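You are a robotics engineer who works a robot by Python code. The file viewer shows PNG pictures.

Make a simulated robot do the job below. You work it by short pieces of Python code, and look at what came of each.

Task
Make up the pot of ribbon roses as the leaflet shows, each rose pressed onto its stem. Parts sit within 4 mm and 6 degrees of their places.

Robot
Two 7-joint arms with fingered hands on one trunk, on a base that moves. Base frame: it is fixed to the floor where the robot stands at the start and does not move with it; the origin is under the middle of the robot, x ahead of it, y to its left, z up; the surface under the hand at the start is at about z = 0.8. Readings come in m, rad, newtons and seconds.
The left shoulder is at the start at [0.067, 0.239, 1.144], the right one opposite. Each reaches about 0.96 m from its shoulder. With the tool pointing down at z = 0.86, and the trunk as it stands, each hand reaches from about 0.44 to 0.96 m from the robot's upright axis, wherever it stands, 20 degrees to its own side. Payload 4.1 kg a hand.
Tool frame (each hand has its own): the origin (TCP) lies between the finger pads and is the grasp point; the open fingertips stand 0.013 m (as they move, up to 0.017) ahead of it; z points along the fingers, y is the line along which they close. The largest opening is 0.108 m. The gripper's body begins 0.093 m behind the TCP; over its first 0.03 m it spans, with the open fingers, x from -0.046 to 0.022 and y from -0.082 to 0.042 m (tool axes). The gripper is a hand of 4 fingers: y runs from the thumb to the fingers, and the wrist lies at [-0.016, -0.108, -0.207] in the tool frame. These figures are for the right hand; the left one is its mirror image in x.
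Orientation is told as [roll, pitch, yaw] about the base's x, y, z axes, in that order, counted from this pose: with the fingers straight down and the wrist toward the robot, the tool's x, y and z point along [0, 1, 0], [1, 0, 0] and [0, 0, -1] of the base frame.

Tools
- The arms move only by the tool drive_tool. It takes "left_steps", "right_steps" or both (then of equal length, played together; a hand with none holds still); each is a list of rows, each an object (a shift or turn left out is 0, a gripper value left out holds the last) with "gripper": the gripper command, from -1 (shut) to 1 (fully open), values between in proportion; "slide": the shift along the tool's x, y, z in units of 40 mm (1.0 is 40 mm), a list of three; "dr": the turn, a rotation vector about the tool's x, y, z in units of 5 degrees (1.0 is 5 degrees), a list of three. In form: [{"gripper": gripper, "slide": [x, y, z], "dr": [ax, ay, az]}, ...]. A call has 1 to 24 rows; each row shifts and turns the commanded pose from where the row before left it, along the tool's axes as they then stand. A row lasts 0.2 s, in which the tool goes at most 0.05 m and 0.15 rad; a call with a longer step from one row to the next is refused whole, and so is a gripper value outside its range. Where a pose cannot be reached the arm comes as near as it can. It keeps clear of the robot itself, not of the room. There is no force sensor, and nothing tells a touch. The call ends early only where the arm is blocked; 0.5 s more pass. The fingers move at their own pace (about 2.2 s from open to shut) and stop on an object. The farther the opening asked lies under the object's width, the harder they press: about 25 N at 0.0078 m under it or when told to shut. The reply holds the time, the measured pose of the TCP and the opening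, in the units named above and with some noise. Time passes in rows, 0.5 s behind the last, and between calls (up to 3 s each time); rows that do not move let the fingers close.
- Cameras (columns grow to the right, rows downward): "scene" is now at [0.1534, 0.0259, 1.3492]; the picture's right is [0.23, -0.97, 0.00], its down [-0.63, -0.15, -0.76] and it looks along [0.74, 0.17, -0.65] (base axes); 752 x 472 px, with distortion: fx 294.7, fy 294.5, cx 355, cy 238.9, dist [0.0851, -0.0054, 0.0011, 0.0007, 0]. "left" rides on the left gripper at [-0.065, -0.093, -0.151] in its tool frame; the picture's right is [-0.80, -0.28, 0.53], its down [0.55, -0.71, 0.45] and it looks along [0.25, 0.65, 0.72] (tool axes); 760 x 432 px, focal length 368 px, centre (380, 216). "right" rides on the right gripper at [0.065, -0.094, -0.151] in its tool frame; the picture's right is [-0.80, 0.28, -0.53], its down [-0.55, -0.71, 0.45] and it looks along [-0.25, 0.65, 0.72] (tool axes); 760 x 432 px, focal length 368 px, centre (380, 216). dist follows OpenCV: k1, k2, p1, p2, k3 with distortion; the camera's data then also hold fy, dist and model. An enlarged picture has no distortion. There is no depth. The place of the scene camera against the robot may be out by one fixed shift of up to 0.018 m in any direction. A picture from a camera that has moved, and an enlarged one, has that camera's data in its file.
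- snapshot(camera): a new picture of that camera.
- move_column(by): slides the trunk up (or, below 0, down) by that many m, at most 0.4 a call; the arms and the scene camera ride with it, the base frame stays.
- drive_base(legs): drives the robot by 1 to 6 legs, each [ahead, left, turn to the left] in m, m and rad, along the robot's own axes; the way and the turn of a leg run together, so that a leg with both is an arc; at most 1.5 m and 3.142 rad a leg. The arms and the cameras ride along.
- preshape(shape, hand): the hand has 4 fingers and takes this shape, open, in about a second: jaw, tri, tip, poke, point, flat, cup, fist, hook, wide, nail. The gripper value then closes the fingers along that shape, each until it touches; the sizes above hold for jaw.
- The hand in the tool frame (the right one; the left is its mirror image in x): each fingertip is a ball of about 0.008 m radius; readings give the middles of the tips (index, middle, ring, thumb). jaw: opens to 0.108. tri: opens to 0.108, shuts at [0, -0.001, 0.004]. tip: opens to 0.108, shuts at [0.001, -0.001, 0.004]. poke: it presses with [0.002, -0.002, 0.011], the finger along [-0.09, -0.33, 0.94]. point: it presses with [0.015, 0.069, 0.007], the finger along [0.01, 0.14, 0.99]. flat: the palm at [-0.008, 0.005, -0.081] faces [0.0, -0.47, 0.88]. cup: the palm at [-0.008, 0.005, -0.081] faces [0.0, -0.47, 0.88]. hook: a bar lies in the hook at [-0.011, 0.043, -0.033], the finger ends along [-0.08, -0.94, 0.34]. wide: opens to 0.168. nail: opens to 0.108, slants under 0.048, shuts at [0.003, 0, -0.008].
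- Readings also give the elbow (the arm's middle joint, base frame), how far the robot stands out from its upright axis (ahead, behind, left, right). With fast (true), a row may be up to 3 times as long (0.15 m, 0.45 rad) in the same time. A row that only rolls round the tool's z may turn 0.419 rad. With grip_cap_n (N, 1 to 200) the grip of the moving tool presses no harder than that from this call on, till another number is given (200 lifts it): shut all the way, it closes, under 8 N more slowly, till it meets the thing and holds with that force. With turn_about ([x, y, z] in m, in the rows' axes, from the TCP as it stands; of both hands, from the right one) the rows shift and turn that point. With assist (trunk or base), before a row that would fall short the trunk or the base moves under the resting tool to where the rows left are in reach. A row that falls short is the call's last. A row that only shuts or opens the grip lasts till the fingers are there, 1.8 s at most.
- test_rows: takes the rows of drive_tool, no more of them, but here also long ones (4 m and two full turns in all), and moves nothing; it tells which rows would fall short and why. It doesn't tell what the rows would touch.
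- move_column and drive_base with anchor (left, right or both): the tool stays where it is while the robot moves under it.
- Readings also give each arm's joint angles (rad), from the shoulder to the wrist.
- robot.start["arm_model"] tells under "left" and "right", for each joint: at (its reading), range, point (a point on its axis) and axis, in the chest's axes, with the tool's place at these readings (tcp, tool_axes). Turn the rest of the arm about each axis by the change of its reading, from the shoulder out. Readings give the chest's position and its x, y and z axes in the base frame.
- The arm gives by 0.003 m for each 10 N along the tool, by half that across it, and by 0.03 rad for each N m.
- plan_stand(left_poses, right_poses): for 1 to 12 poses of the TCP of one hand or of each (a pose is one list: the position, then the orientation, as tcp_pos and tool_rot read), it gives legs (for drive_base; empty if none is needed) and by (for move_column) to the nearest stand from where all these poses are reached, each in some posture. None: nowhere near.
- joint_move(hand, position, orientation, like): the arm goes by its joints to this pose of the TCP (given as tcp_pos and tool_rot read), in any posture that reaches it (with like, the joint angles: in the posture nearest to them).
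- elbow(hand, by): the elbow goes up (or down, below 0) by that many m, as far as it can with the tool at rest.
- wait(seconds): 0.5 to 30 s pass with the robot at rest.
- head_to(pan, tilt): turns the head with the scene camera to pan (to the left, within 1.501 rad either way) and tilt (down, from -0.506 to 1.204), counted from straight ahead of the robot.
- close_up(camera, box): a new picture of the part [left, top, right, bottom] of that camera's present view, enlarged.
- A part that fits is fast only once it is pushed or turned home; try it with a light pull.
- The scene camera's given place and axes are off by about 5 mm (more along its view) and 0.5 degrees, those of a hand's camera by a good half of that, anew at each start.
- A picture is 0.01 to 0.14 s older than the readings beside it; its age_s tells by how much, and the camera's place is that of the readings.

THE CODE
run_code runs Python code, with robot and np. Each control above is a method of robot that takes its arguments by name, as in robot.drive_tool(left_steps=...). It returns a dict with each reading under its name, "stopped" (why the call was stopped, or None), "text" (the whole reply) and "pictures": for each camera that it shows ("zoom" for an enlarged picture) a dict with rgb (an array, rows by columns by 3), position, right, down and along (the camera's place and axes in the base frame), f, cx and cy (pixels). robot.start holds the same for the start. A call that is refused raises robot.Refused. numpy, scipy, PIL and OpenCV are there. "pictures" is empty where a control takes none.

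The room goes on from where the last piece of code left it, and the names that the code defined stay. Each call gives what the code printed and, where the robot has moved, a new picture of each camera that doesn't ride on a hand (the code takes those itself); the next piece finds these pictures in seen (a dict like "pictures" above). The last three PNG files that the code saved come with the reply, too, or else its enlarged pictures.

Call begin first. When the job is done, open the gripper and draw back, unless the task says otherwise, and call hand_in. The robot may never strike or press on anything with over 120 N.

Request:
begin()

```text
The code runs in /workdir/runs/start0.
time: 0.0
left_tcp_pos: [0.4282, 0.5226, 1.0705]
left_tool_rot: [0.0, 0.003, 0.001]
left_opening: 0.1076
left_shape: jaw
left_fingertips: [[-0.009, 0.0611, 0.0044], [0.0093, 0.0622, 0.004], [0.0281, 0.0624, 0.0], [0.0075, -0.061, 0.0014]]
left_joint angles: [-0.162, 1.311, 0.764, 2.314, 1.428, -1.637, 0.518]
left_elbow: [0.0585, 0.6134, 1.065]
right_tcp_pos: [0.6536, 0.0853, 1.105]
right_tool_rot: [-0.001, 0.002, 0.001]
right_opening: 0.1076
right_shape: jaw
right_fingertips: [[0.009, 0.0608, 0.0051], [-0.0098, 0.0618, 0.0042], [-0.0283, 0.0617, 0.0], [-0.0078, -0.0609, 0.0022]]
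right_joint angles: [1.759, 0.501, -1.1, 1.353, -1.99, 1.587, -1.963]
right_elbow: [0.4617, -0.2534, 1.2655]
trunk travel left (down, up): [-0.65, 0.29]
robot x, y, heading: [0.0024, -0.0014, -0.001]
stands out: [0.736, 0.289, 0.693, 0.322]
chest position: [0.0047, 0.0035, 1.1432]
chest axes: [[1.0, 0.0, -0.0034], [0.0, 1.0, -0.0022], [0.0034, 0.0022, 1.0]]
head pan, tilt: [0.227, 0.698]
at 0 s; pictures: scene
```

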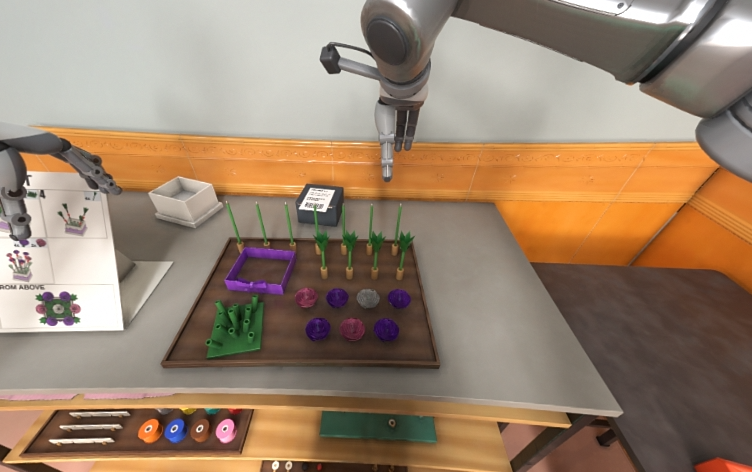

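```python
print(robot.start.keys())
print(robot.start['arm_model'])
p=robot.start['pictures']['scene']
print({k:v for k,v in p.items() if k!='rgb'})
r=robot.close_up(camera='scene',box=[150,180,450,380])
print(r['text'])
from PIL import Image
Image.fromarray(r['pictures']['zoom']['rgb']).save('a.png')
r=robot.close_up(camera='scene',box=[0,160,200,340])
Image.fromarray(r['pictures']['zoom']['rgb']).save('b.png')
print({k:v for k,v in r['pictures']['zoom'].items() if k!='rgb'})
```

```text
dict_keys(['stopped', 'text', 'time', 'left_tcp_pos', 'left_tool_rot', 'left_opening', 'left_shape', 'left_fingertips', 'left_joint angles', 'left_elbow', 'right_tcp_pos', 'right_tool_rot', 'right_opening', 'right_shape', 'right_fingertips', 'right_joint angles', 'right_elbow', 'trunk travel left (down, up)', 'robot x, y, heading', 'stands out', 'chest position', 'chest axes', 'head pan, tilt', 'pictures', 'arm_model'])
{'left': {'at': [-0.16179, 1.31127, 0.76498, 2.31413, 1.42733, -1.63677, 0.51784], 'range': [[-1.15192, 2.96706], [-0.40143, 2.56563], [-2.56563, 2.56563], [0.03491, 2.51327], [-2.86234, 2.86234], [-2.00713, 2.00713], [-3.00197, 3.00197]], 'point': [[0.0661, 0.1631, 0.0009], [0.0626, 0.2366, 0.0013], [0.0529, 0.3474, -0.0272], [0.0556, 0.6128, -0.0762], [0.1394, 0.5874, -0.0093], [0.3109, 0.5326, 0.1398], [0.3443, 0.5328, 0.0961]], 'axis': [[0.001, -0.9547, -0.2977], [0.9875, 0.0479, -0.1504], [0.0847, -0.965, 0.2482], [0.5877, -0.1528, -0.7945], [-0.6497, 0.4961, -0.576], [-0.3932, -0.8678, -0.3039], [-0.6064, -0.0037, 0.7951]], 'slides': [False, False, False, False, False, False, False], 'tcp': [0.4203, 0.5173, -0.0666], 'tool_axes': [[-0.0005, 1.0, 0.0043], [1.0, 0.0004, 0.0058], [0.0058, 0.0043, -1.0]]}, 'right': {'at': [1.75929, 0.50073, -1.10026, 1.35263, -1.99037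, 1.58685, -1.96402], 'range': [[-1.15192, 2.96706], [-0.40143, 2.56563], [-2.56563, 2.56563], [0.03491, 2.51327], [-2.86234, 2.86234], [-2.00713, 2.00713], [-3.00197, 3.00197]], 'point': [[0.0661, -0.1682, 0.0002], [0.0874, -0.2342, 0.0247], [0.1979, -0.2499, 0.052], [0.4585, -0.2558, 0.122], [0.5186, -0.1692, 0.1541], [0.537, 0.063, 0.1734], [0.5703, 0.0632, 0.1297]], 'axis': [[-0.001, -0.956, 0.2934], [0.1906, -0.2882, -0.9384], [0.9618, -0.1367, 0.2373], [-0.259, -0.1728, 0.9503], [0.2949, 0.9227, 0.2482], [-0.7345, 0.3851, -0.5588], [0.6064, 0.0027, -0.7952]], 'slides': [False, False, False, False, False, False, False], 'tcp': [0.6464, 0.08, -0.0329], 'tool_axes': [[0.0001, 1.0, 0.0035], [1.0, -0.0001, 0.0057], [0.0057, 0.0035, -1.0]]}}
{'position': array([0.1534, 0.0259, 1.3492]), 'right': array([ 0.2257, -0.9742,  0.0014]), 'down': array([-0.6288, -0.1468, -0.7636]), 'along': array([ 0.7441,  0.1715, -0.6457]), 'f': 294.7, 'cx': 355.0, 'cy': 238.9, 'fy': 294.5, 'dist': array([ 0.0851, -0.0054,  0.0011,  0.0007,  0.    ]), 'model': 'radial', 'age_s': 0.098}
2.40 times; it has an f, cx and cy of its own
{'position': array([0.1534, 0.0259, 1.3492]), 'right': array([ 0.2257, -0.9742,  0.0014]), 'down': array([-0.6288, -0.1468, -0.7636]), 'along': array([ 0.7441,  0.1715, -0.6457]), 'f': 793.7, 'cx': 984.3, 'cy': 207.4, 'age_s': 0.098}
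at 0 s; pictures: a.png, b.png
```

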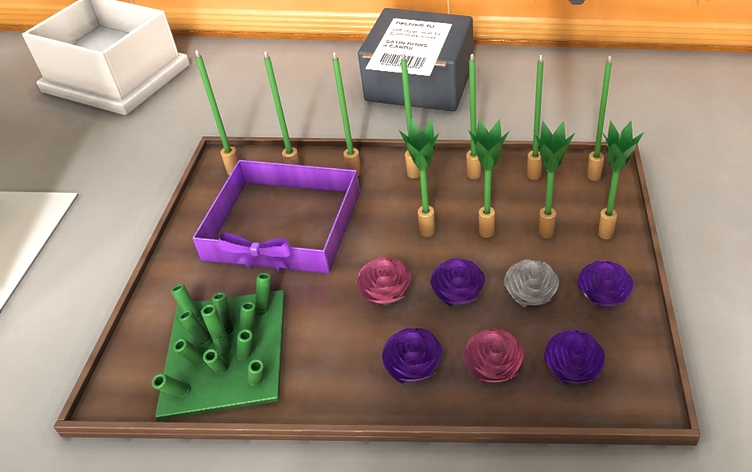

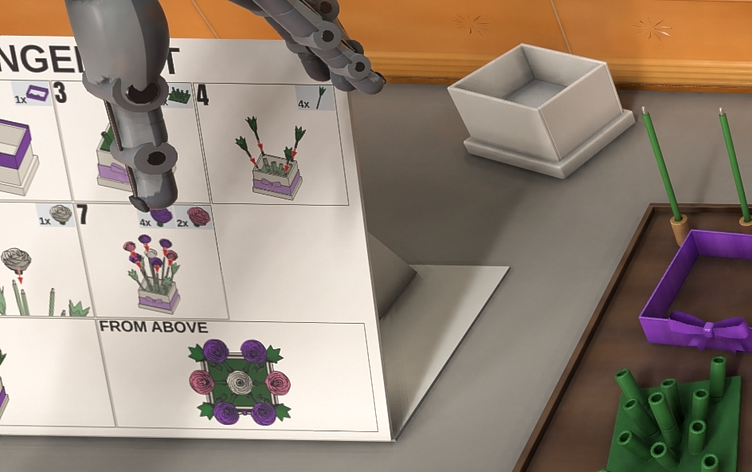

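```python
import numpy as np, cv2
from PIL import Image, ImageDraw
from scipy.spatial.transform import Rotation as Rot
np.set_printoptions(precision=4,suppress=True,linewidth=150)
R0=np.array([[0,1,0],[1,0,0],[0,0,-1.]]).T
def rpy2R(rpy): return Rot.from_euler('xyz',rpy).as_matrix()@R0
def R2rpy(R): return Rot.from_matrix(R@R0.T).as_euler('xyz')
S={'r':robot.start}
def upd(r):
    if 'left_tcp_pos' in r: S['r']=r
    return r
def pose(h):
    r=S['r']; return np.array(r[h+'_tcp_pos']), rpy2R(r[h+'_tool_rot'])
def save(p,name): Image.fromarray(p['rgb'] if isinstance(p,dict) else p).save(name)
def zoom(cam,box,name=None):
    r=robot.close_up(camera=cam,box=[float(b) for b in box]); p=r['pictures']['zoom']
    if name: save(p,name)
    return p
def snap(cam,name=None):
    r=robot.snapshot(camera=cam); p=r['pictures'][cam]
    if name: save(p,name)
    return p
r=upd(robot.drive_tool(left_steps=[{'slide':[0,-0.3,-1]}]*4))
print(r['text'])
r=upd(robot.head_to(pan=0.9,tilt=0.6))
print(r['text'])
```

```text
time: 2.0
left_tcp_pos: [0.378, 0.5211, 1.2313]
left_tool_rot: [-0.002, 0.003, 0.001]
left_opening: 0.1076
left_shape: jaw
left_fingertips: [[-0.009, 0.0611, 0.0044], [0.0097, 0.0621, 0.0037], [0.0281, 0.0624, 0.0], [0.0075, -0.061, 0.0014]]
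left_joint angles: [-0.103, 1.553, 1.091, 2.147, 1.77, -1.857, 0.571]
left_elbow: [0.0743, 0.6239, 1.1695]
right_tcp_pos: [0.6537, 0.0852, 1.105]
right_tool_rot: [-0.001, 0.002, 0.001]
right_opening: 0.1076
right_shape: jaw
right_fingertips: [[0.009, 0.0608, 0.0051], [-0.0098, 0.0618, 0.0042], [-0.0283, 0.0617, 0.0], [-0.0078, -0.0609, 0.0022]]
right_joint angles: [1.749, 0.499, -1.107, 1.36, -1.997, 1.581, -1.957]
right_elbow: [0.4617, -0.255, 1.2667]
left joints allow a turn about the tool's z of: [1.92, -0.873]
trunk travel left (down, up): [-0.65, 0.29]
robot x, y, heading: [0.0024, -0.0014, -0.001]
stands out: [0.736, 0.289, 0.696, 0.322]
chest position: [0.0023, 0.0027, 1.1517]
chest axes: [[1.0, 0.0, -0.0033], [0.0, 1.0, -0.0023], [0.0033, 0.0023, 1.0]]
head pan, tilt: [0.227, 0.698]
time: 3.5
left_tcp_pos: [0.3781, 0.5211, 1.2312]
left_tool_rot: [-0.002, 0.003, 0.001]
left_opening: 0.1076
left_shape: jaw
left_fingertips: [[-0.009, 0.0611, 0.0044], [0.0097, 0.0621, 0.0037], [0.0281, 0.0624, 0.0], [0.0075, -0.061, 0.0014]]
left_joint angles: [-0.103, 1.553, 1.091, 2.147, 1.77, -1.857, 0.571]
left_elbow: [0.0743, 0.6239, 1.1695]
right_tcp_pos: [0.6537, 0.0852, 1.105]
right_tool_rot: [-0.001, 0.002, 0.001]
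right_opening: 0.1076
right_shape: jaw
right_fingertips: [[0.009, 0.0608, 0.0051], [-0.0098, 0.0618, 0.0042], [-0.0283, 0.0617, 0.0], [-0.0078, -0.0609, 0.0022]]
right_joint angles: [1.749, 0.499, -1.107, 1.36, -1.997, 1.581, -1.957]
right_elbow: [0.4617, -0.255, 1.2667]
trunk travel left (down, up): [-0.657, 0.283]
robot x, y, heading: [0.0024, -0.0014, -0.001]
stands out: [0.736, 0.289, 0.696, 0.322]
chest position: [0.0023, 0.0027, 1.1517]
chest axes: [[1.0, 0.0, -0.0033], [0.0, 1.0, -0.0023], [0.0033, 0.0023, 1.0]]
head pan, tilt: [0.901, 0.602]
at 3 s; pictures: scene
```

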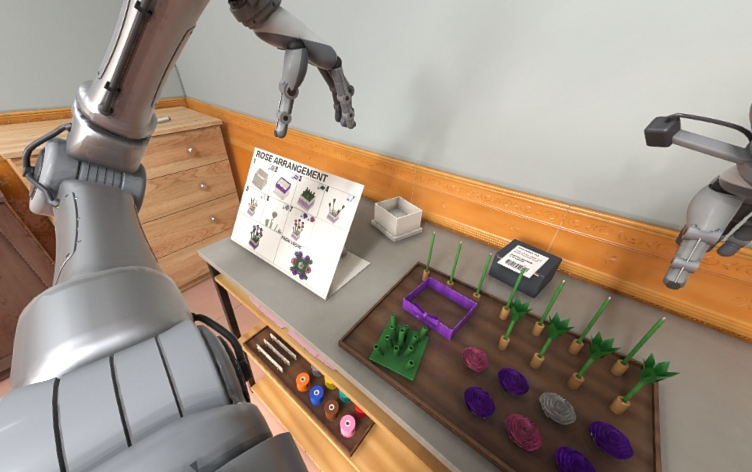

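```python
p=zoom('scene',[210,140,390,300],'a.png')
p=snap('left','b.png')
p=snap('right','c.png')
```

```text
at 3 s; pictures: a.png, b.png, c.png
```

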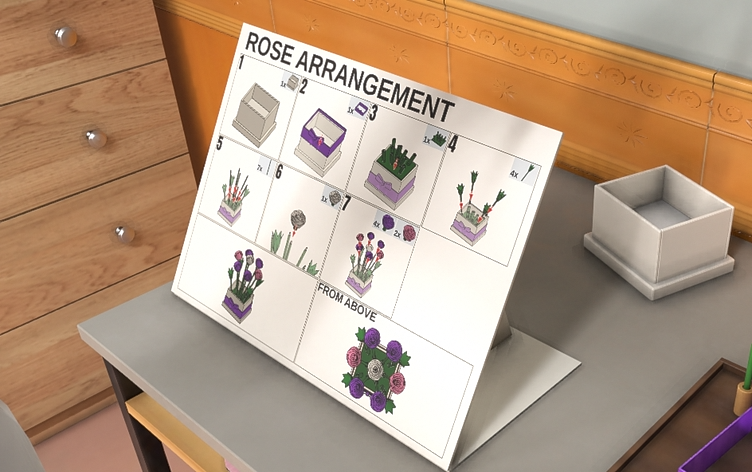

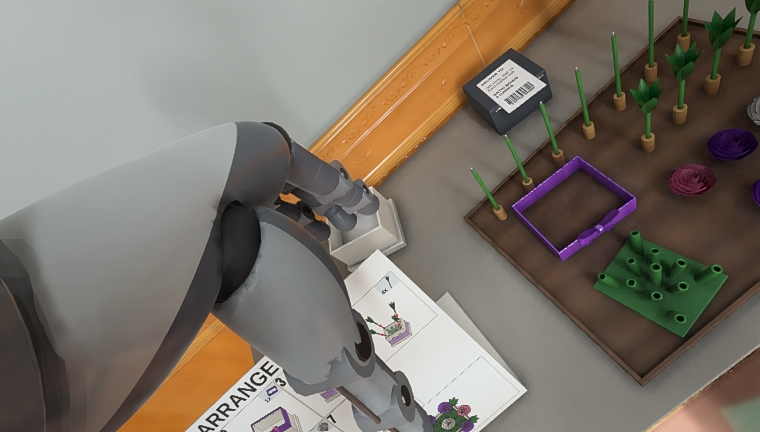

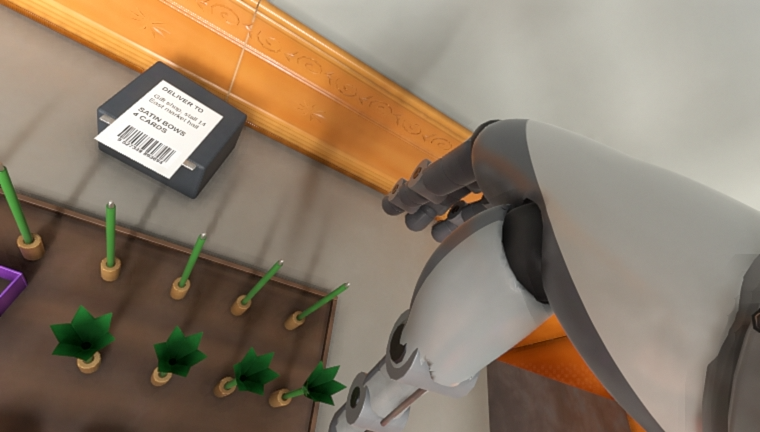

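```python
p=zoom('scene',[240,155,330,212],'a.png')
p=zoom('scene',[285,175,370,230],'b.png')
p=zoom('scene',[235,190,325,252],'c.png')
```

```text
at 3 s; pictures: a.png, b.png, c.png
```

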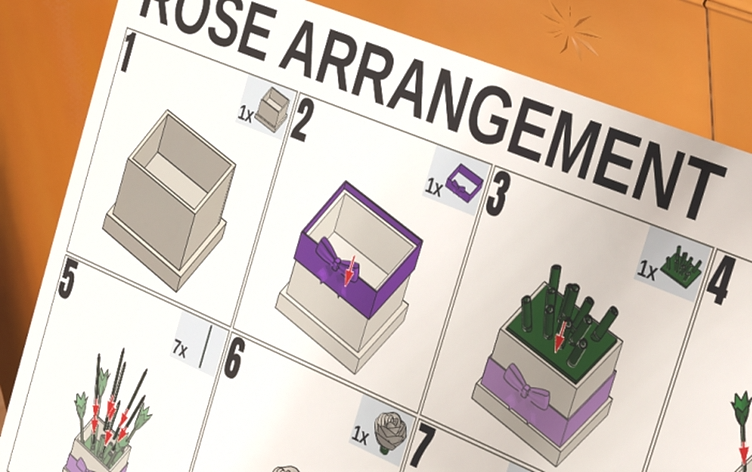

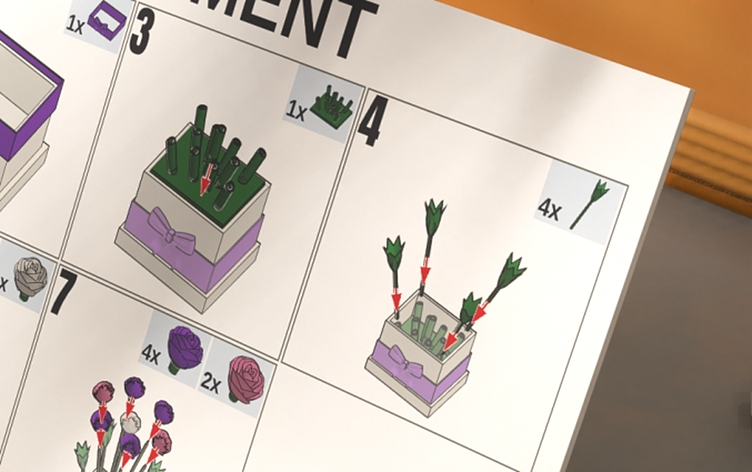

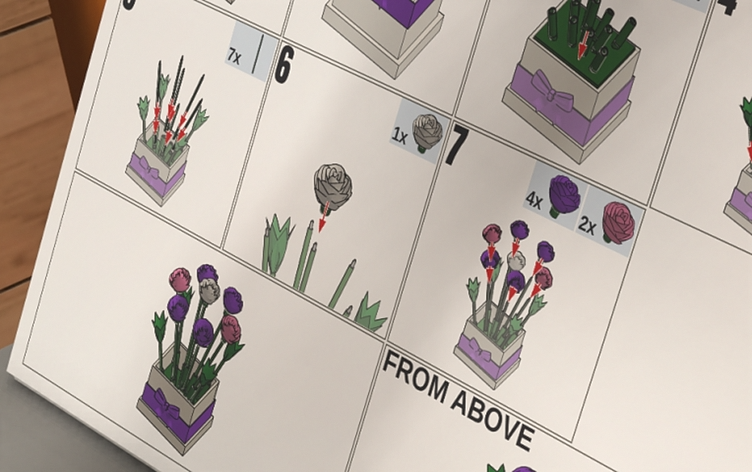

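```python
p=zoom('scene',[270,240,335,290],'a.png')
p=zoom('scene',[355,190,445,250],'b.png')
p=zoom('scene',[355,305,445,385],'c.png')
```

```text
at 3 s; pictures: a.png, b.png, c.png
```

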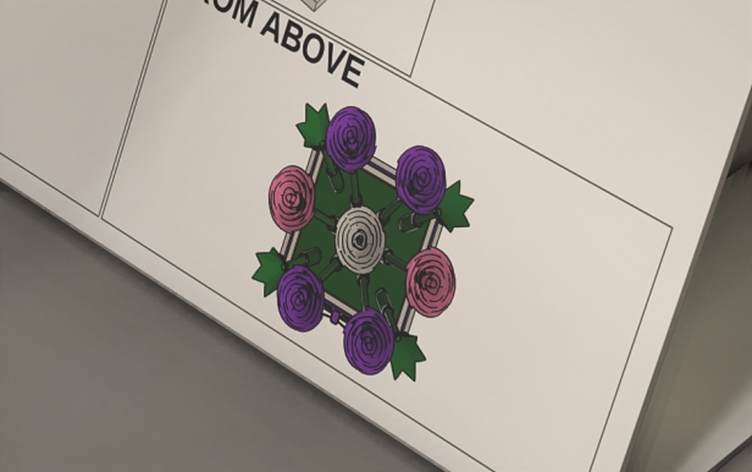

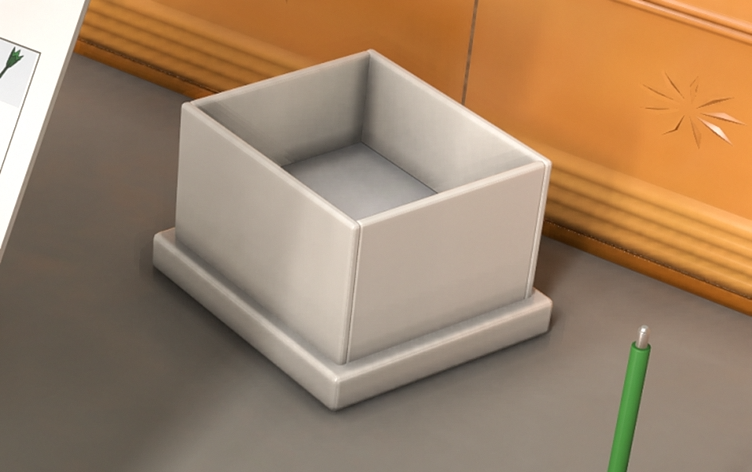

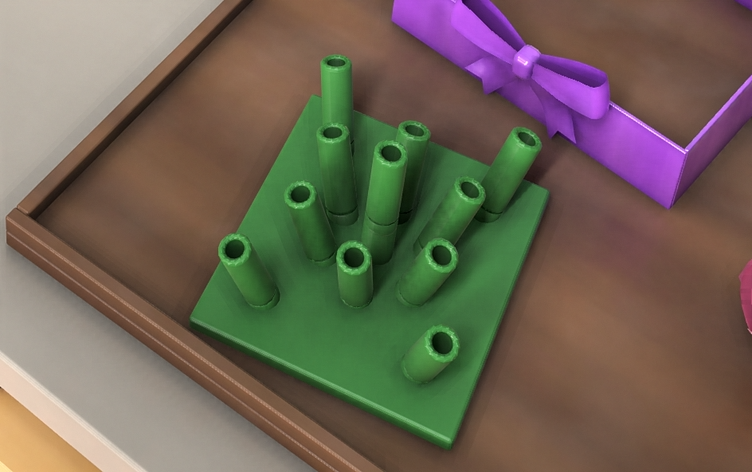

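```python
def camR(p): return np.array([p['right'],p['down'],p['along']]).T
def Kof(p): return np.array([[p['f'],0,p['cx']],[0,p.get('fy',p['f']),p['cy']],[0,0,1.]])
def ray(p,uv):
    uv=np.array(uv,float)
    if p.get('dist') is not None:
        n=cv2.undistortPoints(uv.reshape(1,1,2),Kof(p),np.array(p['dist'],float)).ravel()
    else: n=np.array([(uv[0]-p['cx'])/p['f'],(uv[1]-p['cy'])/p.get('fy',p['f'])])
    d=camR(p)@np.array([n[0],n[1],1.]); return np.array(p['position'],float), d/np.linalg.norm(d)
def proj(p,X):
    X=np.array(X,float); one=X.ndim==1; X=X.reshape(-1,3)
    c=(X-np.array(p['position']))@camR(p)
    d=np.array(p['dist'],float) if p.get('dist') is not None else np.zeros(5)
    uv=cv2.projectPoints(c.reshape(-1,1,3),np.zeros(3),np.zeros(3),Kof(p),d)[0].reshape(-1,2)
    return uv[0] if one else uv
def onz(p,uv,z):
    o,d=ray(p,uv); return o+d*(z-o[2])/d[2]
def tri(obs):
    A=np.zeros((3,3));b=np.zeros(3);rs=[ray(p,uv) for p,uv in obs]
    for o,d in rs:
        M=np.eye(3)-np.outer(d,d);A+=M;b+=M@o
    X=np.linalg.solve(A,b)
    return X,[round(float(np.linalg.norm(np.cross(X-o,d)))*1000,2) for o,d in rs]
s0=robot.start['pictures']['scene']
s1=snap('scene')
for n,uv in dict(trayFL=(162,365),trayFR=(439,367),trayBL=(229,238),trayBR=(413,240),tableFR=(622,412),tableFL=(0,392),wallR=(495,204),wallM=(260,196),potN=(194,228),potR=(223,208),potL=(156,217),leafletFR=(123,330),leafBR=(173,262),box=(334,227)).items():
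    print(n,onz(s0,uv,0.8))
print(tri([(s0,(194,228)),(s1,(395,242))]))
print({k:v for k,v in s1.items() if k!='rgb'})
```

```text
trayFL [0.3514 0.4394 0.8   ]
trayFR [ 0.4591 -0.0659  0.8   ]
trayBL [0.7087 0.523  0.8   ]
trayBR [0.8194 0.0089 0.8   ]
tableFR [ 0.4605 -0.3494  0.8   ]
tableFL [0.2652 0.6616 0.8   ]
wallR [ 1.0644 -0.2359  0.8   ]
wallM [0.9352 0.5423 0.8   ]
potN [0.7274 0.6449 0.8   ]
potR [0.8404 0.6224 0.8   ]
potL [0.7498 0.7858 0.8   ]
leafletFR [0.3999 0.5669 0.8   ]
leafBR [0.5908 0.6067 0.8   ]
box [0.8263 0.2463 0.8   ]
(array([0.6593, 0.5731, 0.8617]), [2.47, 2.47])
{'position': array([0.1205, 0.0862, 1.3666]), 'right': array([ 0.7833, -0.6217, -0.0012]), 'down': array([-0.3547, -0.4454, -0.8221]), 'along': array([ 0.5105,  0.6443, -0.5694]), 'f': 294.7, 'cx': 355.0, 'cy': 238.9, 'fy': 294.5, 'dist': array([ 0.0851, -0.0054,  0.0011,  0.0007,  0.    ]), 'model': 'radial', 'age_s': 0.103}
at 3 s; pictures: none, as the robot has not moved
```

```python
l1=snap('left');r1=snap('right')
print('trayFL',tri([(s0,(162,363)),(s1,(339,343)),(l1,(643,384))]))
print('trayBL',tri([(s0,(229,238)),(s1,(419,262)),(l1,(465,218))]))
print('trayBR',tri([(s0,(413,240)),(l1,(681,17)),(r1,(337,294))]))
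print('stem1 tip',tri([(s0,(227,202)),(s1,(434,232)),(l1,(472,168))]))
print('stem7 tip',tri([(s0,(401,203)),(s1,(664,318)),(r1,(348,284))]))
print('stem4 tip',tri([(s0,(315,206)),(s1,(524,270)),(r1,(111,203))]))
print('leaflet top R',tri([(s1,(364,185)),(l1,(380,249))]))
print('leaflet bot R',tri([(s0,(123,330)),(s1,(326,299)),(l1,(527,392))]))
```

```text
trayFL (array([0.342 , 0.4237, 0.8201]), [5.29, 3.82, 4.02])
trayBL (array([0.6779, 0.4981, 0.8226]), [5.61, 4.6, 8.06])
trayBR (array([0.7963, 0.0118, 0.81  ]), [7.36, 7.81, 1.91])
stem1 tip (array([0.6453, 0.4418, 0.9675]), [6.04, 2.38, 8.08])
stem7 tip (array([0.7281, 0.0533, 0.9719]), [5.43, 3.4, 4.56])
stem4 tip (array([0.6839, 0.2433, 0.966 ]), [2.91, 3.7, 1.94])
leaflet top R (array([0.5289, 0.5757, 1.075 ]), [5.7, 5.7])
leaflet bot R (array([0.3885, 0.5487, 0.8168]), [3.52, 3.86, 6.38])
at 3 s; pictures: none, as the robot has not moved
```

```python
import time
r=upd(robot.head_to(pan=0.2,tilt=1.2))
print(r['pictures'].keys())
import os; print(os.cpu_count())
```

```text
dict_keys([])
2
at 5 s; pictures: scene
```

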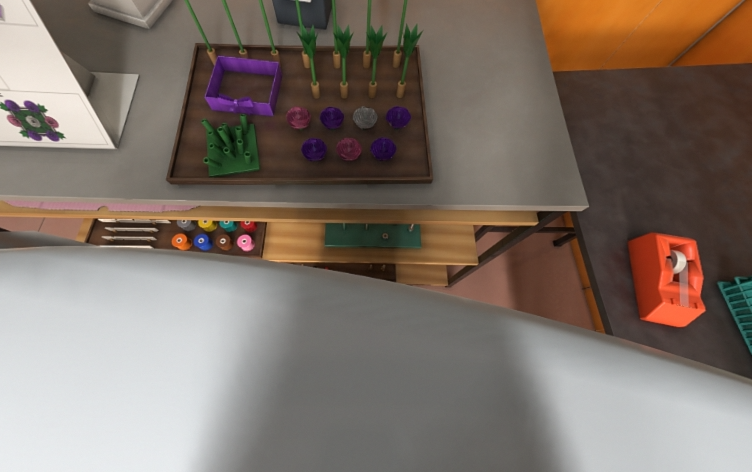

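```python
def brief(r):
    s=''
    for h in('left','right'):
        s+=f"{h[0]}: {np.array(r[h+'_tcp_pos'])} {np.array(r[h+'_tool_rot'])} op {r[h+'_opening']} | "
    return s+f"t {r['time']} stopped {r['stopped']}"
def mkrows(p0,Ra,p1,Rb,step=0.03,astep=0.12,n=None):
    rv=Rot.from_matrix(Ra.T@Rb).as_rotvec()
    if n is None: n=max(1,int(np.ceil(max(np.linalg.norm(p1-p0)/step,np.linalg.norm(rv)/astep))))
    rows=[]
    for i in range(n):
        Ri=Ra@Rot.from_rotvec(rv*i/n).as_matrix()
        rows.append({'slide':[float(x) for x in Ri.T@(p1-p0)/n/0.04],'dr':[float(x) for x in rv/n/np.radians(5)]})
    return rows
def run(h,rows,**kw):
    r=None
    for i in range(0,len(rows),24):
        r=upd(robot.drive_tool(**{h+'_steps':rows[i:i+24]},**kw))
        if r['stopped']: print('STOPPED',r['stopped']); break
    return r
def goto(h,p,R=None,step=0.03,astep=0.12,**kw):
    p0,Ra=pose(h)
    if R is None: R=Ra
    r=run(h,mkrows(p0,Ra,np.array(p,float),R,step,astep),**kw)
    p1,R1=pose(h)
    e=np.array(p)-p1; ea=Rot.from_matrix(R@R1.T).as_rotvec()
    if np.linalg.norm(e)>0.004 or np.linalg.norm(ea)>0.03: print('goto err',e,ea, [l for l in r['text'].split('\n') if 'short' in l or 'block' in l])
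    return r
def test(h,p,R=None):
    p0,Ra=pose(h)
    if R is None: R=Ra
    rows=mkrows(p0,Ra,np.array(p,float),R,0.05,0.15)
    if len(rows)>24: rows=mkrows(p0,Ra,np.array(p,float),R,n=24)
    r=robot.test_rows(**{h+'_steps':rows}); return r['text']
r=upd(robot.head_to(pan=1.45,tilt=0.95))
```

```text
at 7 s; pictures: scene
```

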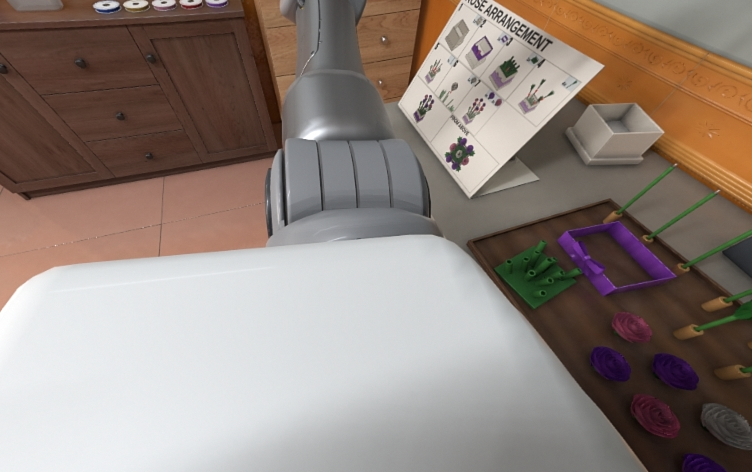

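```python
r=upd(robot.drive_base(legs=[[0,0,0.21],[0,0.2,0]]))
print(r['text'])
r=upd(robot.head_to(pan=0.1,tilt=0.72))
```

```text
time: 9.9
left_tcp_pos: [0.2192, 0.7825, 1.2329]
left_tool_rot: [0.002, 0.002, 0.211]
left_opening: 0.1076
left_shape: jaw
left_fingertips: [[-0.009, 0.0611, 0.0044], [0.0097, 0.0621, 0.0037], [0.0281, 0.0624, 0.0], [0.0075, -0.061, 0.0014]]
left_joint angles: [-0.101, 1.555, 1.093, 2.147, 1.772, -1.857, 0.572]
left_elbow: [-0.0992, 0.8204, 1.1712]
right_tcp_pos: [0.5797, 0.4151, 1.105]
right_tool_rot: [-0.001, 0.001, 0.209]
right_opening: 0.1076
right_shape: jaw
right_fingertips: [[0.009, 0.0608, 0.0051], [-0.0098, 0.0618, 0.0042], [-0.0283, 0.0617, 0.0], [-0.0078, -0.0609, 0.0022]]
right_joint angles: [1.749, 0.501, -1.107, 1.36, -1.997, 1.581, -1.957]
right_elbow: [0.4645, 0.0455, 1.2692]
trunk travel left (down, up): [-0.657, 0.283]
robot x, y, heading: [-0.0374, 0.198, 0.208]
stands out: [0.736, 0.289, 0.695, 0.323]
chest position: [-0.0396, 0.2001, 1.1503]
chest axes: [[0.9781, 0.2081, -0.0032], [-0.2081, 0.9781, -0.0019], [0.0028, 0.0025, 1.0]]
head pan, tilt: [1.45, 0.948]
at 12 s; pictures: scene
```

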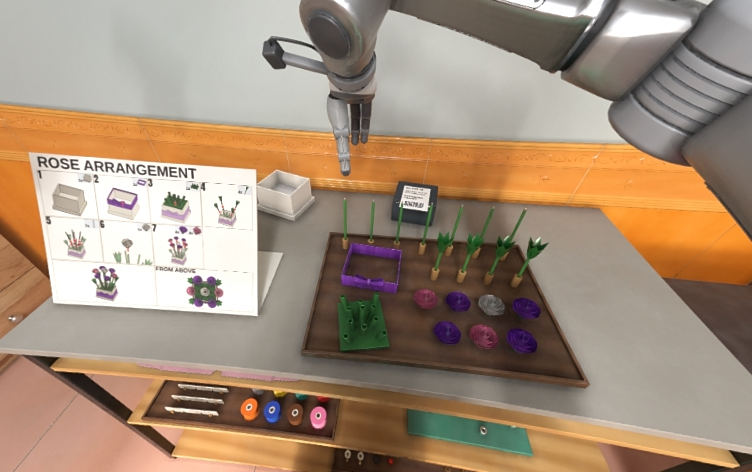

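```python
p=zoom('scene',[160,262,250,318],'a.png')
p=zoom('scene',[55,255,155,312],'b.png')
p=zoom('scene',[95,215,215,275],'c.png')
```

```text
at 12 s; pictures: a.png, b.png, c.png
```

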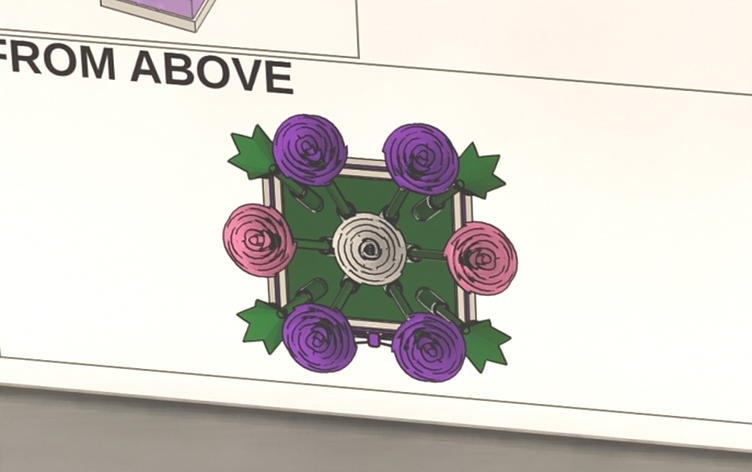

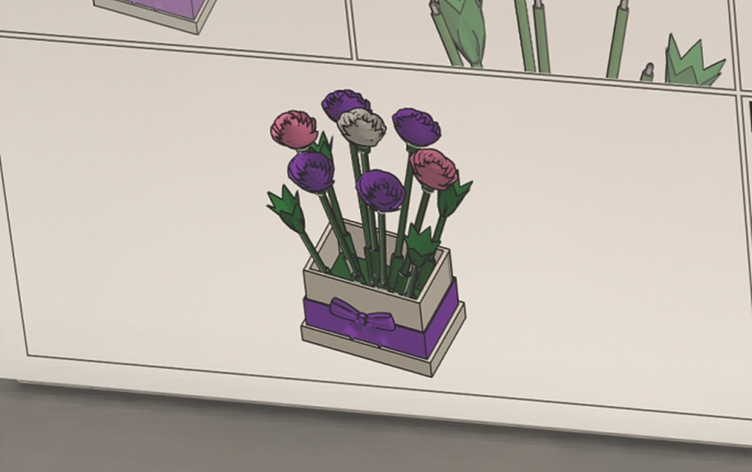

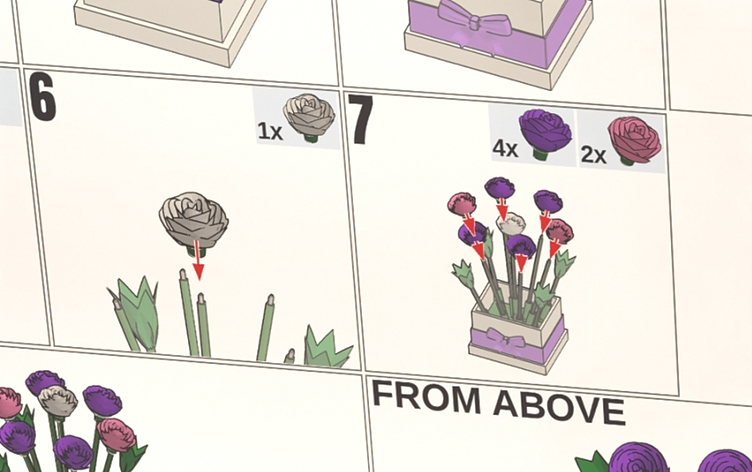

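```python
t=time.time()
for i in range(3):
    p=snap('right'); print(p['position'],p['right'],p['along'],p['f'],p['cx'],p['cy'],p['age_s'])
print(time.time()-t); t=time.time()
for i in range(2):
    q=zoom('right',[100,100,100+760/6,100+432/6]); print(q['rgb'].shape,q['position'],q['right'],q['along'],q['f'],q['cx'],q['cy'])
print(time.time()-t)
r=robot.snapshot(camera='right');print(r.keys(),r['text'])
save(p,'a.png')
print(repr(S['r']['right_tcp_pos']),repr(S['r']['right_tool_rot']))
for i in range(3):
    print(brief(upd(robot.wait(seconds=0.5))))
```

```text
[0.4746 0.4603 1.254 ] [ 0.4422 -0.7199  0.535 ] [ 0.6885 -0.1098 -0.7169] 368.4 380.0 216.0 0.106
[0.4746 0.4603 1.254 ] [ 0.4422 -0.7199  0.535 ] [ 0.6885 -0.1098 -0.7169] 368.4 380.0 216.0 0.106
[0.4746 0.4603 1.254 ] [ 0.4422 -0.7199  0.535 ] [ 0.6885 -0.1098 -0.7169] 368.4 380.0 216.0 0.106
4.372764587402344
(432, 760, 3) [0.4746 0.4603 1.254 ] [ 0.4422 -0.7199  0.535 ] [ 0.6885 -0.1098 -0.7169] 2209.9 1679.6 695.9
(432, 760, 3) [0.4746 0.4603 1.254 ] [ 0.4422 -0.7199  0.535 ] [ 0.6885 -0.1098 -0.7169] 2209.9 1679.6 695.9
1.857682466506958
dict_keys(['stopped', 'text', 'taken', 'pictures']) taken
[0.5802, 0.4156, 1.1047] [-0.001, 0.001, 0.209]
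l: [0.2195 0.7842 1.2326] [0.    0.002 0.211] op 0.1076 | r: [0.5802 0.4156 1.1047] [-0.001  0.001  0.209] op 0.1076 | t 12.3 stopped None
l: [0.2195 0.7842 1.2326] [0.    0.002 0.211] op 0.1076 | r: [0.5803 0.4155 1.1047] [-0.001  0.001  0.209] op 0.1076 | t 12.8 stopped None
l: [0.2195 0.7842 1.2326] [0.    0.002 0.211] op 0.1076 | r: [0.5803 0.4155 1.1047] [-0.001  0.001  0.209] op 0.1076 | t 13.3 stopped None
at 13 s; pictures: scene, a.png
```

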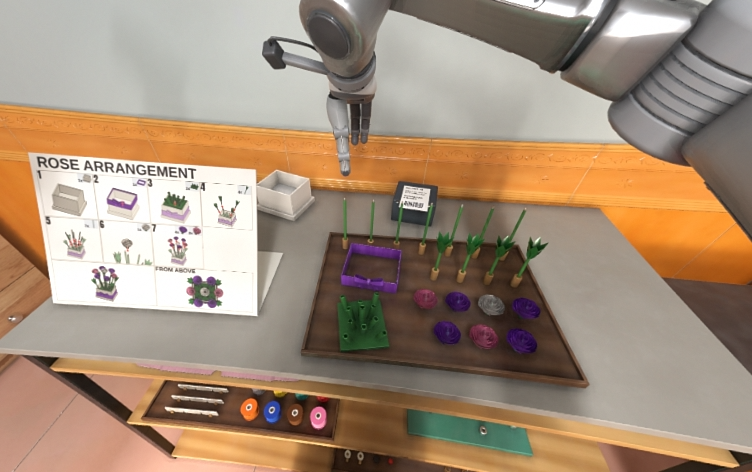

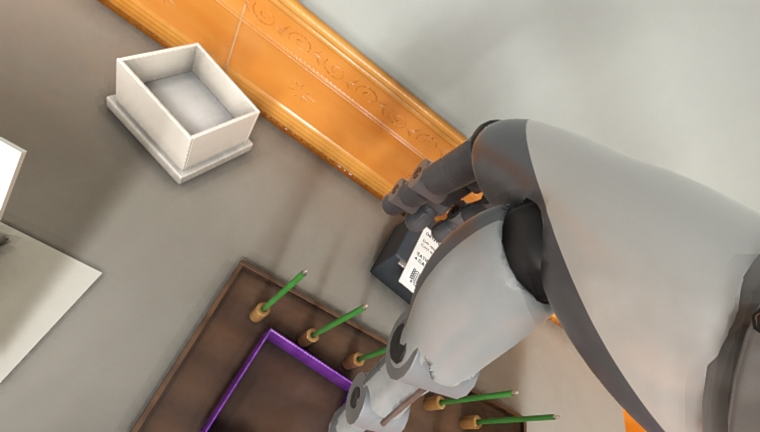

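```python
PSI=0.21
U=np.array([np.cos(PSI),np.sin(PSI),0]);V=np.array([-np.sin(PSI),np.cos(PSI),0]);Z=np.array([0,0,1.])
RT=np.array([U,V,Z]).T
def T(u,v,z): return RT@np.array([u,v,z])
def iT(p): return np.array(p)@RT
def TR(roll=0,pitch=0,yaw=0):  # degrees, in table frame
    return RT@Rot.from_euler('xyz',[roll,pitch,yaw],degrees=True).as_matrix()@R0
MOUNT={}
for h in('left','right'):
    p=snap(h);t,R=pose(h);MOUNT[h]=(R.T@(p['position']-t),R.T@camR(p));print(h,MOUNT[h])
def lookpose(h,X,R,dist,uv=(230,200)):
    c,Rc=MOUNT[h]; d=np.array([(uv[0]-380)/368.4,(uv[1]-216)/368.4,1]);d/=np.linalg.norm(d)
    return np.array(X)-R@(c+Rc@d*dist)
def mosaic(cam,n=2,skip=()):
    W,H=(752,472) if cam=='scene' else (760,432)
    out=[]
    for j in range(n):
        for i in range(n):
            if (i,j) in skip: continue
            out.append(zoom(cam,[W*i/n,H*j/n,W*(i+1)/n,H*(j+1)/n]))
    return out
print(iT(pose('right')[0]),iT(pose('left')[0]))
for a in [(0,0,0),(0,20,0),(0,20,-35),(0,20,35),(20,15,0),(-20,15,0),(0,-10,30)]:
    R=TR(*a);p=lookpose('right',T(0.72,0.12,0.82),R,0.5,(250,220))
    print(a,iT(p),test('right',p,R))
```

```text
left (array([-0.0645, -0.0932, -0.1515]), array([[-0.7974,  0.5504,  0.2477],
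       [-0.2846, -0.7048,  0.6499],
       [ 0.5322,  0.4477,  0.7186]]))
right (array([ 0.0656, -0.0943, -0.1493]), array([[-0.7965, -0.5506, -0.2495],
       [ 0.2826, -0.7041,  0.6515],
       [-0.5345,  0.4484,  0.7165]]))
[0.6542 0.2854 1.1047] [0.3782 0.7212 1.2326]
(0, 0, 0) [0.5577 0.0424 1.0998] every row is in reach
right fingertips at the last pose, as now bent (base frame): [[0.593, 0.178, 1.097], [0.598, 0.16, 1.097], [0.602, 0.142, 1.101], [0.477, 0.137, 1.099]]
(0, 20, 0) [0.6632 0.0424 1.1384] every row is in reach
right fingertips at the last pose, as now bent (base frame): [[0.691, 0.199, 1.115], [0.696, 0.181, 1.115], [0.701, 0.163, 1.119], [0.583, 0.16, 1.159]]
(0, 20, -35) [0.6289 0.089  1.1384] every row is in reach
right fingertips at the last pose, as now bent (base frame): [[0.65, 0.203, 1.115], [0.644, 0.186, 1.115], [0.638, 0.168, 1.119], [0.539, 0.233, 1.159]]
(0, 20, 35) [0.718  0.0238 1.1384] right hand would fall short: row 5, 6 (row 5: joint 7 at its end (1 is at the shoulder); short by 0.007 m and 0.017 rad; another posture of the arm reaches the last pose; with assist the robot looks for a place from which the rows are in reach)
right fingertips at the last pose, as now bent (base frame): [[0.727, 0.219, 1.115], [0.742, 0.207, 1.115], [0.756, 0.195, 1.119], [0.661, 0.125, 1.159]]
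(20, 15, 0) [ 0.6244 -0.0487  1.0903] every row is in reach
right fingertips at the last pose, as now bent (base frame): [[0.675, 0.103, 1.075], [0.678, 0.086, 1.069], [0.681, 0.068, 1.067], [0.562, 0.063, 1.103]]
(-20, 15, 0) [0.6382 0.1427 1.1416] every row is in reach
right fingertips at the last pose, as now bent (base frame): [[0.647, 0.29, 1.121], [0.654, 0.273, 1.127], [0.66, 0.259, 1.136], [0.537, 0.252, 1.159]]
(0, -10, 30) [ 0.5784 -0.0514  1.0673] every row is in reach
right fingertips at the last pose, as now bent (base frame): [[0.614, 0.116, 1.075], [0.628, 0.103, 1.076], [0.639, 0.089, 1.08], [0.535, 0.024, 1.056]]
at 13 s; pictures: scene
```

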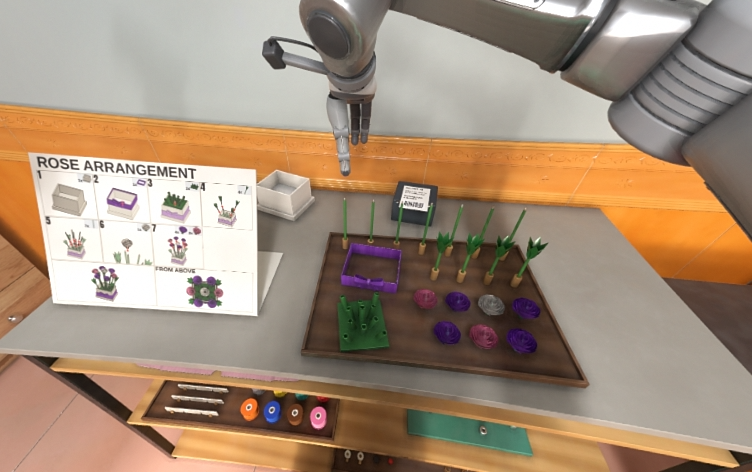

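```python
VIEWS=[]
def addview(cam,n=2):
    full=snap(cam); VIEWS.append(dict(cam=cam,full=full,tiles=mosaic(cam,n),r=S['r']))
    return full
ims=[]
for a,d,uv in [((0,0,0),0.48,(250,220)),((0,20,0),0.45,(200,220)),((0,20,-40),0.42,(250,180)),((0,20,20),0.45,(200,250)),((20,15,0),0.48,(200,200)),((-25,15,0),0.45,(250,250)),((0,-10,30),0.5,(250,220)),((-10,5,-45),0.5,(250,260))]:
    R=TR(*a);p=lookpose('right',T(0.72,0.12,0.82),R,d,uv)
    p[2]=max(p[2],1.05)
    goto('right',p,R,step=0.04); upd(robot.wait(seconds=0.5))
    ims.append(addview('right')['rgb'])
def grid(ims,cols=2,scale=1.0):
    h=max(i.shape[0] for i in ims);w=max(i.shape[1] for i in ims)
    rows=(len(ims)+cols-1)//cols
    G=np.zeros((rows*h,cols*w,3),np.uint8)
    for k,i in enumerate(ims): G[(k//cols)*h:(k//cols)*h+i.shape[0],(k%cols)*w:(k%cols)*w+i.shape[1]]=i
    if scale!=1: G=cv2.resize(G,None,fx=scale,fy=scale,interpolation=cv2.INTER_AREA)
    return G
save(grid(ims,2,0.7),'a.png')
```

```text
goto err [ 0.0121 -0.0012  0.001 ] [-0.0079  0.0024  0.0621] ['right hand out of reach, approached as far as the arm can: row 9 (row 9: joint 7 at its end (1 is at the shoulder); short by 0.011 m and 0.07 rad)']
at 36 s; pictures: scene, a.png
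```

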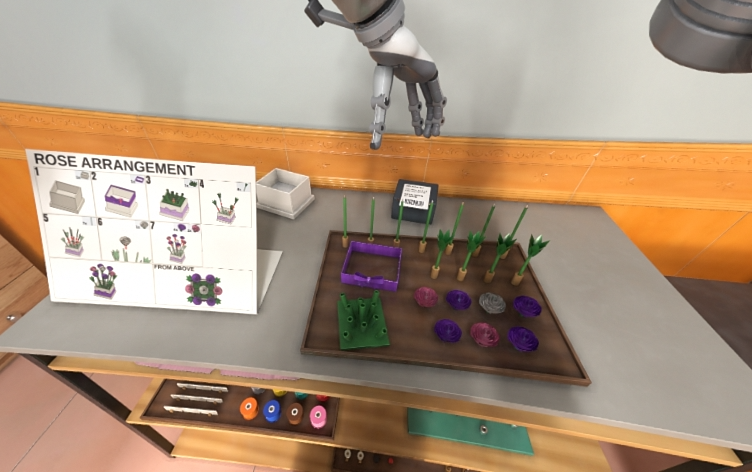

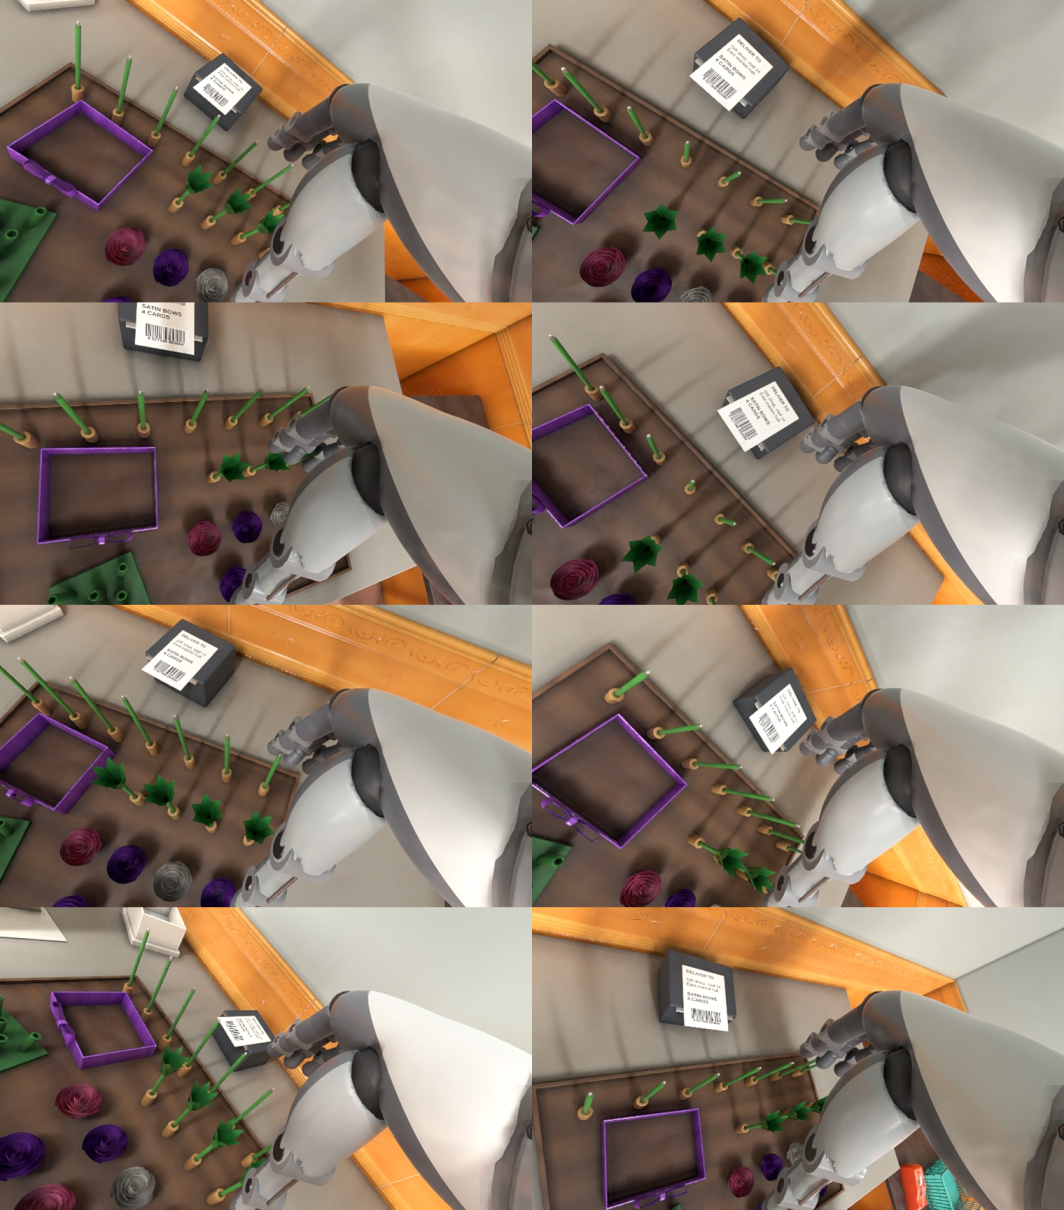

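```python
goto('right',T(0.5,-0.25,1.15),TR(0,0,0),step=0.04)
for pan,tilt in [(0.1,0.72),(-0.3,0.9),(0.4,0.55),(-0.1,0.45)]:
    upd(robot.head_to(pan=pan,tilt=tilt)); addview('scene',3)
upd(robot.head_to(pan=0.0,tilt=0.72))
goto('left',T(0.5,0.3,1.22),TR(0,0,0),step=0.04)
print(S['r']['text'])
for a in [(0,0,0),(0,20,0),(0,20,40),(0,20,-20),(-15,15,0),(25,15,0),(0,-10,-30)]:
    R=TR(*a);p=lookpose('left',T(0.72,0.12,0.82),R,0.5,(510,220))
    print(a,iT(p),test('left',p,R).split('\n')[0])
```

```text
goto err [ 0.0072 -0.0127 -0.0028] [-0.0039 -0.0008 -0.001 ] ['left hand out of reach, approached as far as the arm can: row 11 (row 11: joint 2 at its end (1 is at the shoulder); short by 0.017 m and 0.0 rad)']
time: 48.0
left_tcp_pos: [0.4193, 0.4103, 1.2228]
left_tool_rot: [0.004, 0.0, 0.211]
left_opening: 0.1076
left_shape: jaw
left_fingertips: [[-0.009, 0.0611, 0.0044], [0.0097, 0.0621, 0.0037], [0.0281, 0.0624, 0.0], [0.0075, -0.061, 0.0014]]
left_joint angles: [-0.86, 2.559, 1.627, 2.19, 1.703, -1.396, 1.492]
left_elbow: [0.1155, 0.6889, 1.4021]
left hand out of reach, approached as far as the arm can: row 11 (row 11: joint 2 at its end (1 is at the shoulder); short by 0.017 m and 0.0 rad)
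right_tcp_pos: [0.543, -0.1428, 1.1484]
right_tool_rot: [0.007, -0.009, 0.213]
right_opening: 0.1076
right_shape: jaw
right_fingertips: [[0.009, 0.0608, 0.0051], [-0.0098, 0.0618, 0.0042], [-0.0283, 0.0617, 0.0], [-0.0078, -0.0609, 0.0022]]
right_joint angles: [1.801, 1.953, -1.494, 1.866, -1.391, 1.162, -2.822]
right_elbow: [0.1707, -0.3672, 1.2872]
left joints allow a turn about the tool's z of: [1.571, 0.0]
trunk travel left (down, up): [-0.65, 0.29]
robot x, y, heading: [-0.0374, 0.1979, 0.208]
stands out: [0.583, 0.289, 0.519, 0.674]
chest position: [-0.0395, 0.1954, 1.1426]
chest axes: [[0.9781, 0.2079, -0.002], [-0.2079, 0.9781, 0.0016], [0.0023, -0.0012, 1.0]]
head pan, tilt: [0.0, 0.719]
(0, 0, 0) [0.5577 0.1975 1.0981] left hand would fall short: row 1, 2, 3, 4 (row 1: joint 2 at its end (1 is at the shoulder); short by 0.044 m and 0.0 rad; another posture of the arm reaches the last pose; with assist the robot looks for a place from which the rows are in reach)
(0, 20, 0) [0.6626 0.1975 1.1369] left hand would fall short: row 1, 2, 3, 4, 5 (row 1: joint 2 at its end (1 is at the shoulder); short by 0.043 m and 0.07 rad; another posture of the arm reaches the last pose; with assist the robot looks for a place from which the rows are in reach)
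(0, 20, 40) [0.6262 0.1425 1.1369] left hand would fall short: row 1, 2, 3, 4, 5, 6 (row 1: joint 2 at its end (1 is at the shoulder); short by 0.038 m and 0.122 rad; another posture of the arm reaches the last pose; with assist the robot looks for a place from which the rows are in reach)
(0, 20, -20) [0.6926 0.2125 1.1369] left hand would fall short: row 1, 2, 3, 4, 5 (row 1: joint 2 at its end (1 is at the shoulder); short by 0.046 m and 0.105 rad; another posture of the arm reaches the last pose; with assist the robot looks for a place from which the rows are in reach)
(-15, 15, 0) [0.6276 0.2669 1.1021] left hand would fall short: row 1, 2, 3, 4 (row 1: joint 2 at its end (1 is at the shoulder); short by 0.042 m and 0.087 rad; another posture of the arm reaches the last pose; with assist the robot looks for a place from which the rows are in reach)
(25, 15, 0) [0.637  0.0727 1.1371] left hand would fall short: row 1, 2, 3, 4, 5, 6 (row 1: joint 2 at its end (1 is at the shoulder); short by 0.048 m and 0.087 rad; another posture of the arm reaches the last pose; with assist the robot looks for a place from which the rows are in reach)
(0, -10, -30) [0.5785 0.2912 1.0657] every row is in reach
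at 48 s; pictures: scene, 148_zoom.png, 149_zoom.png, 150_zoom.png
```

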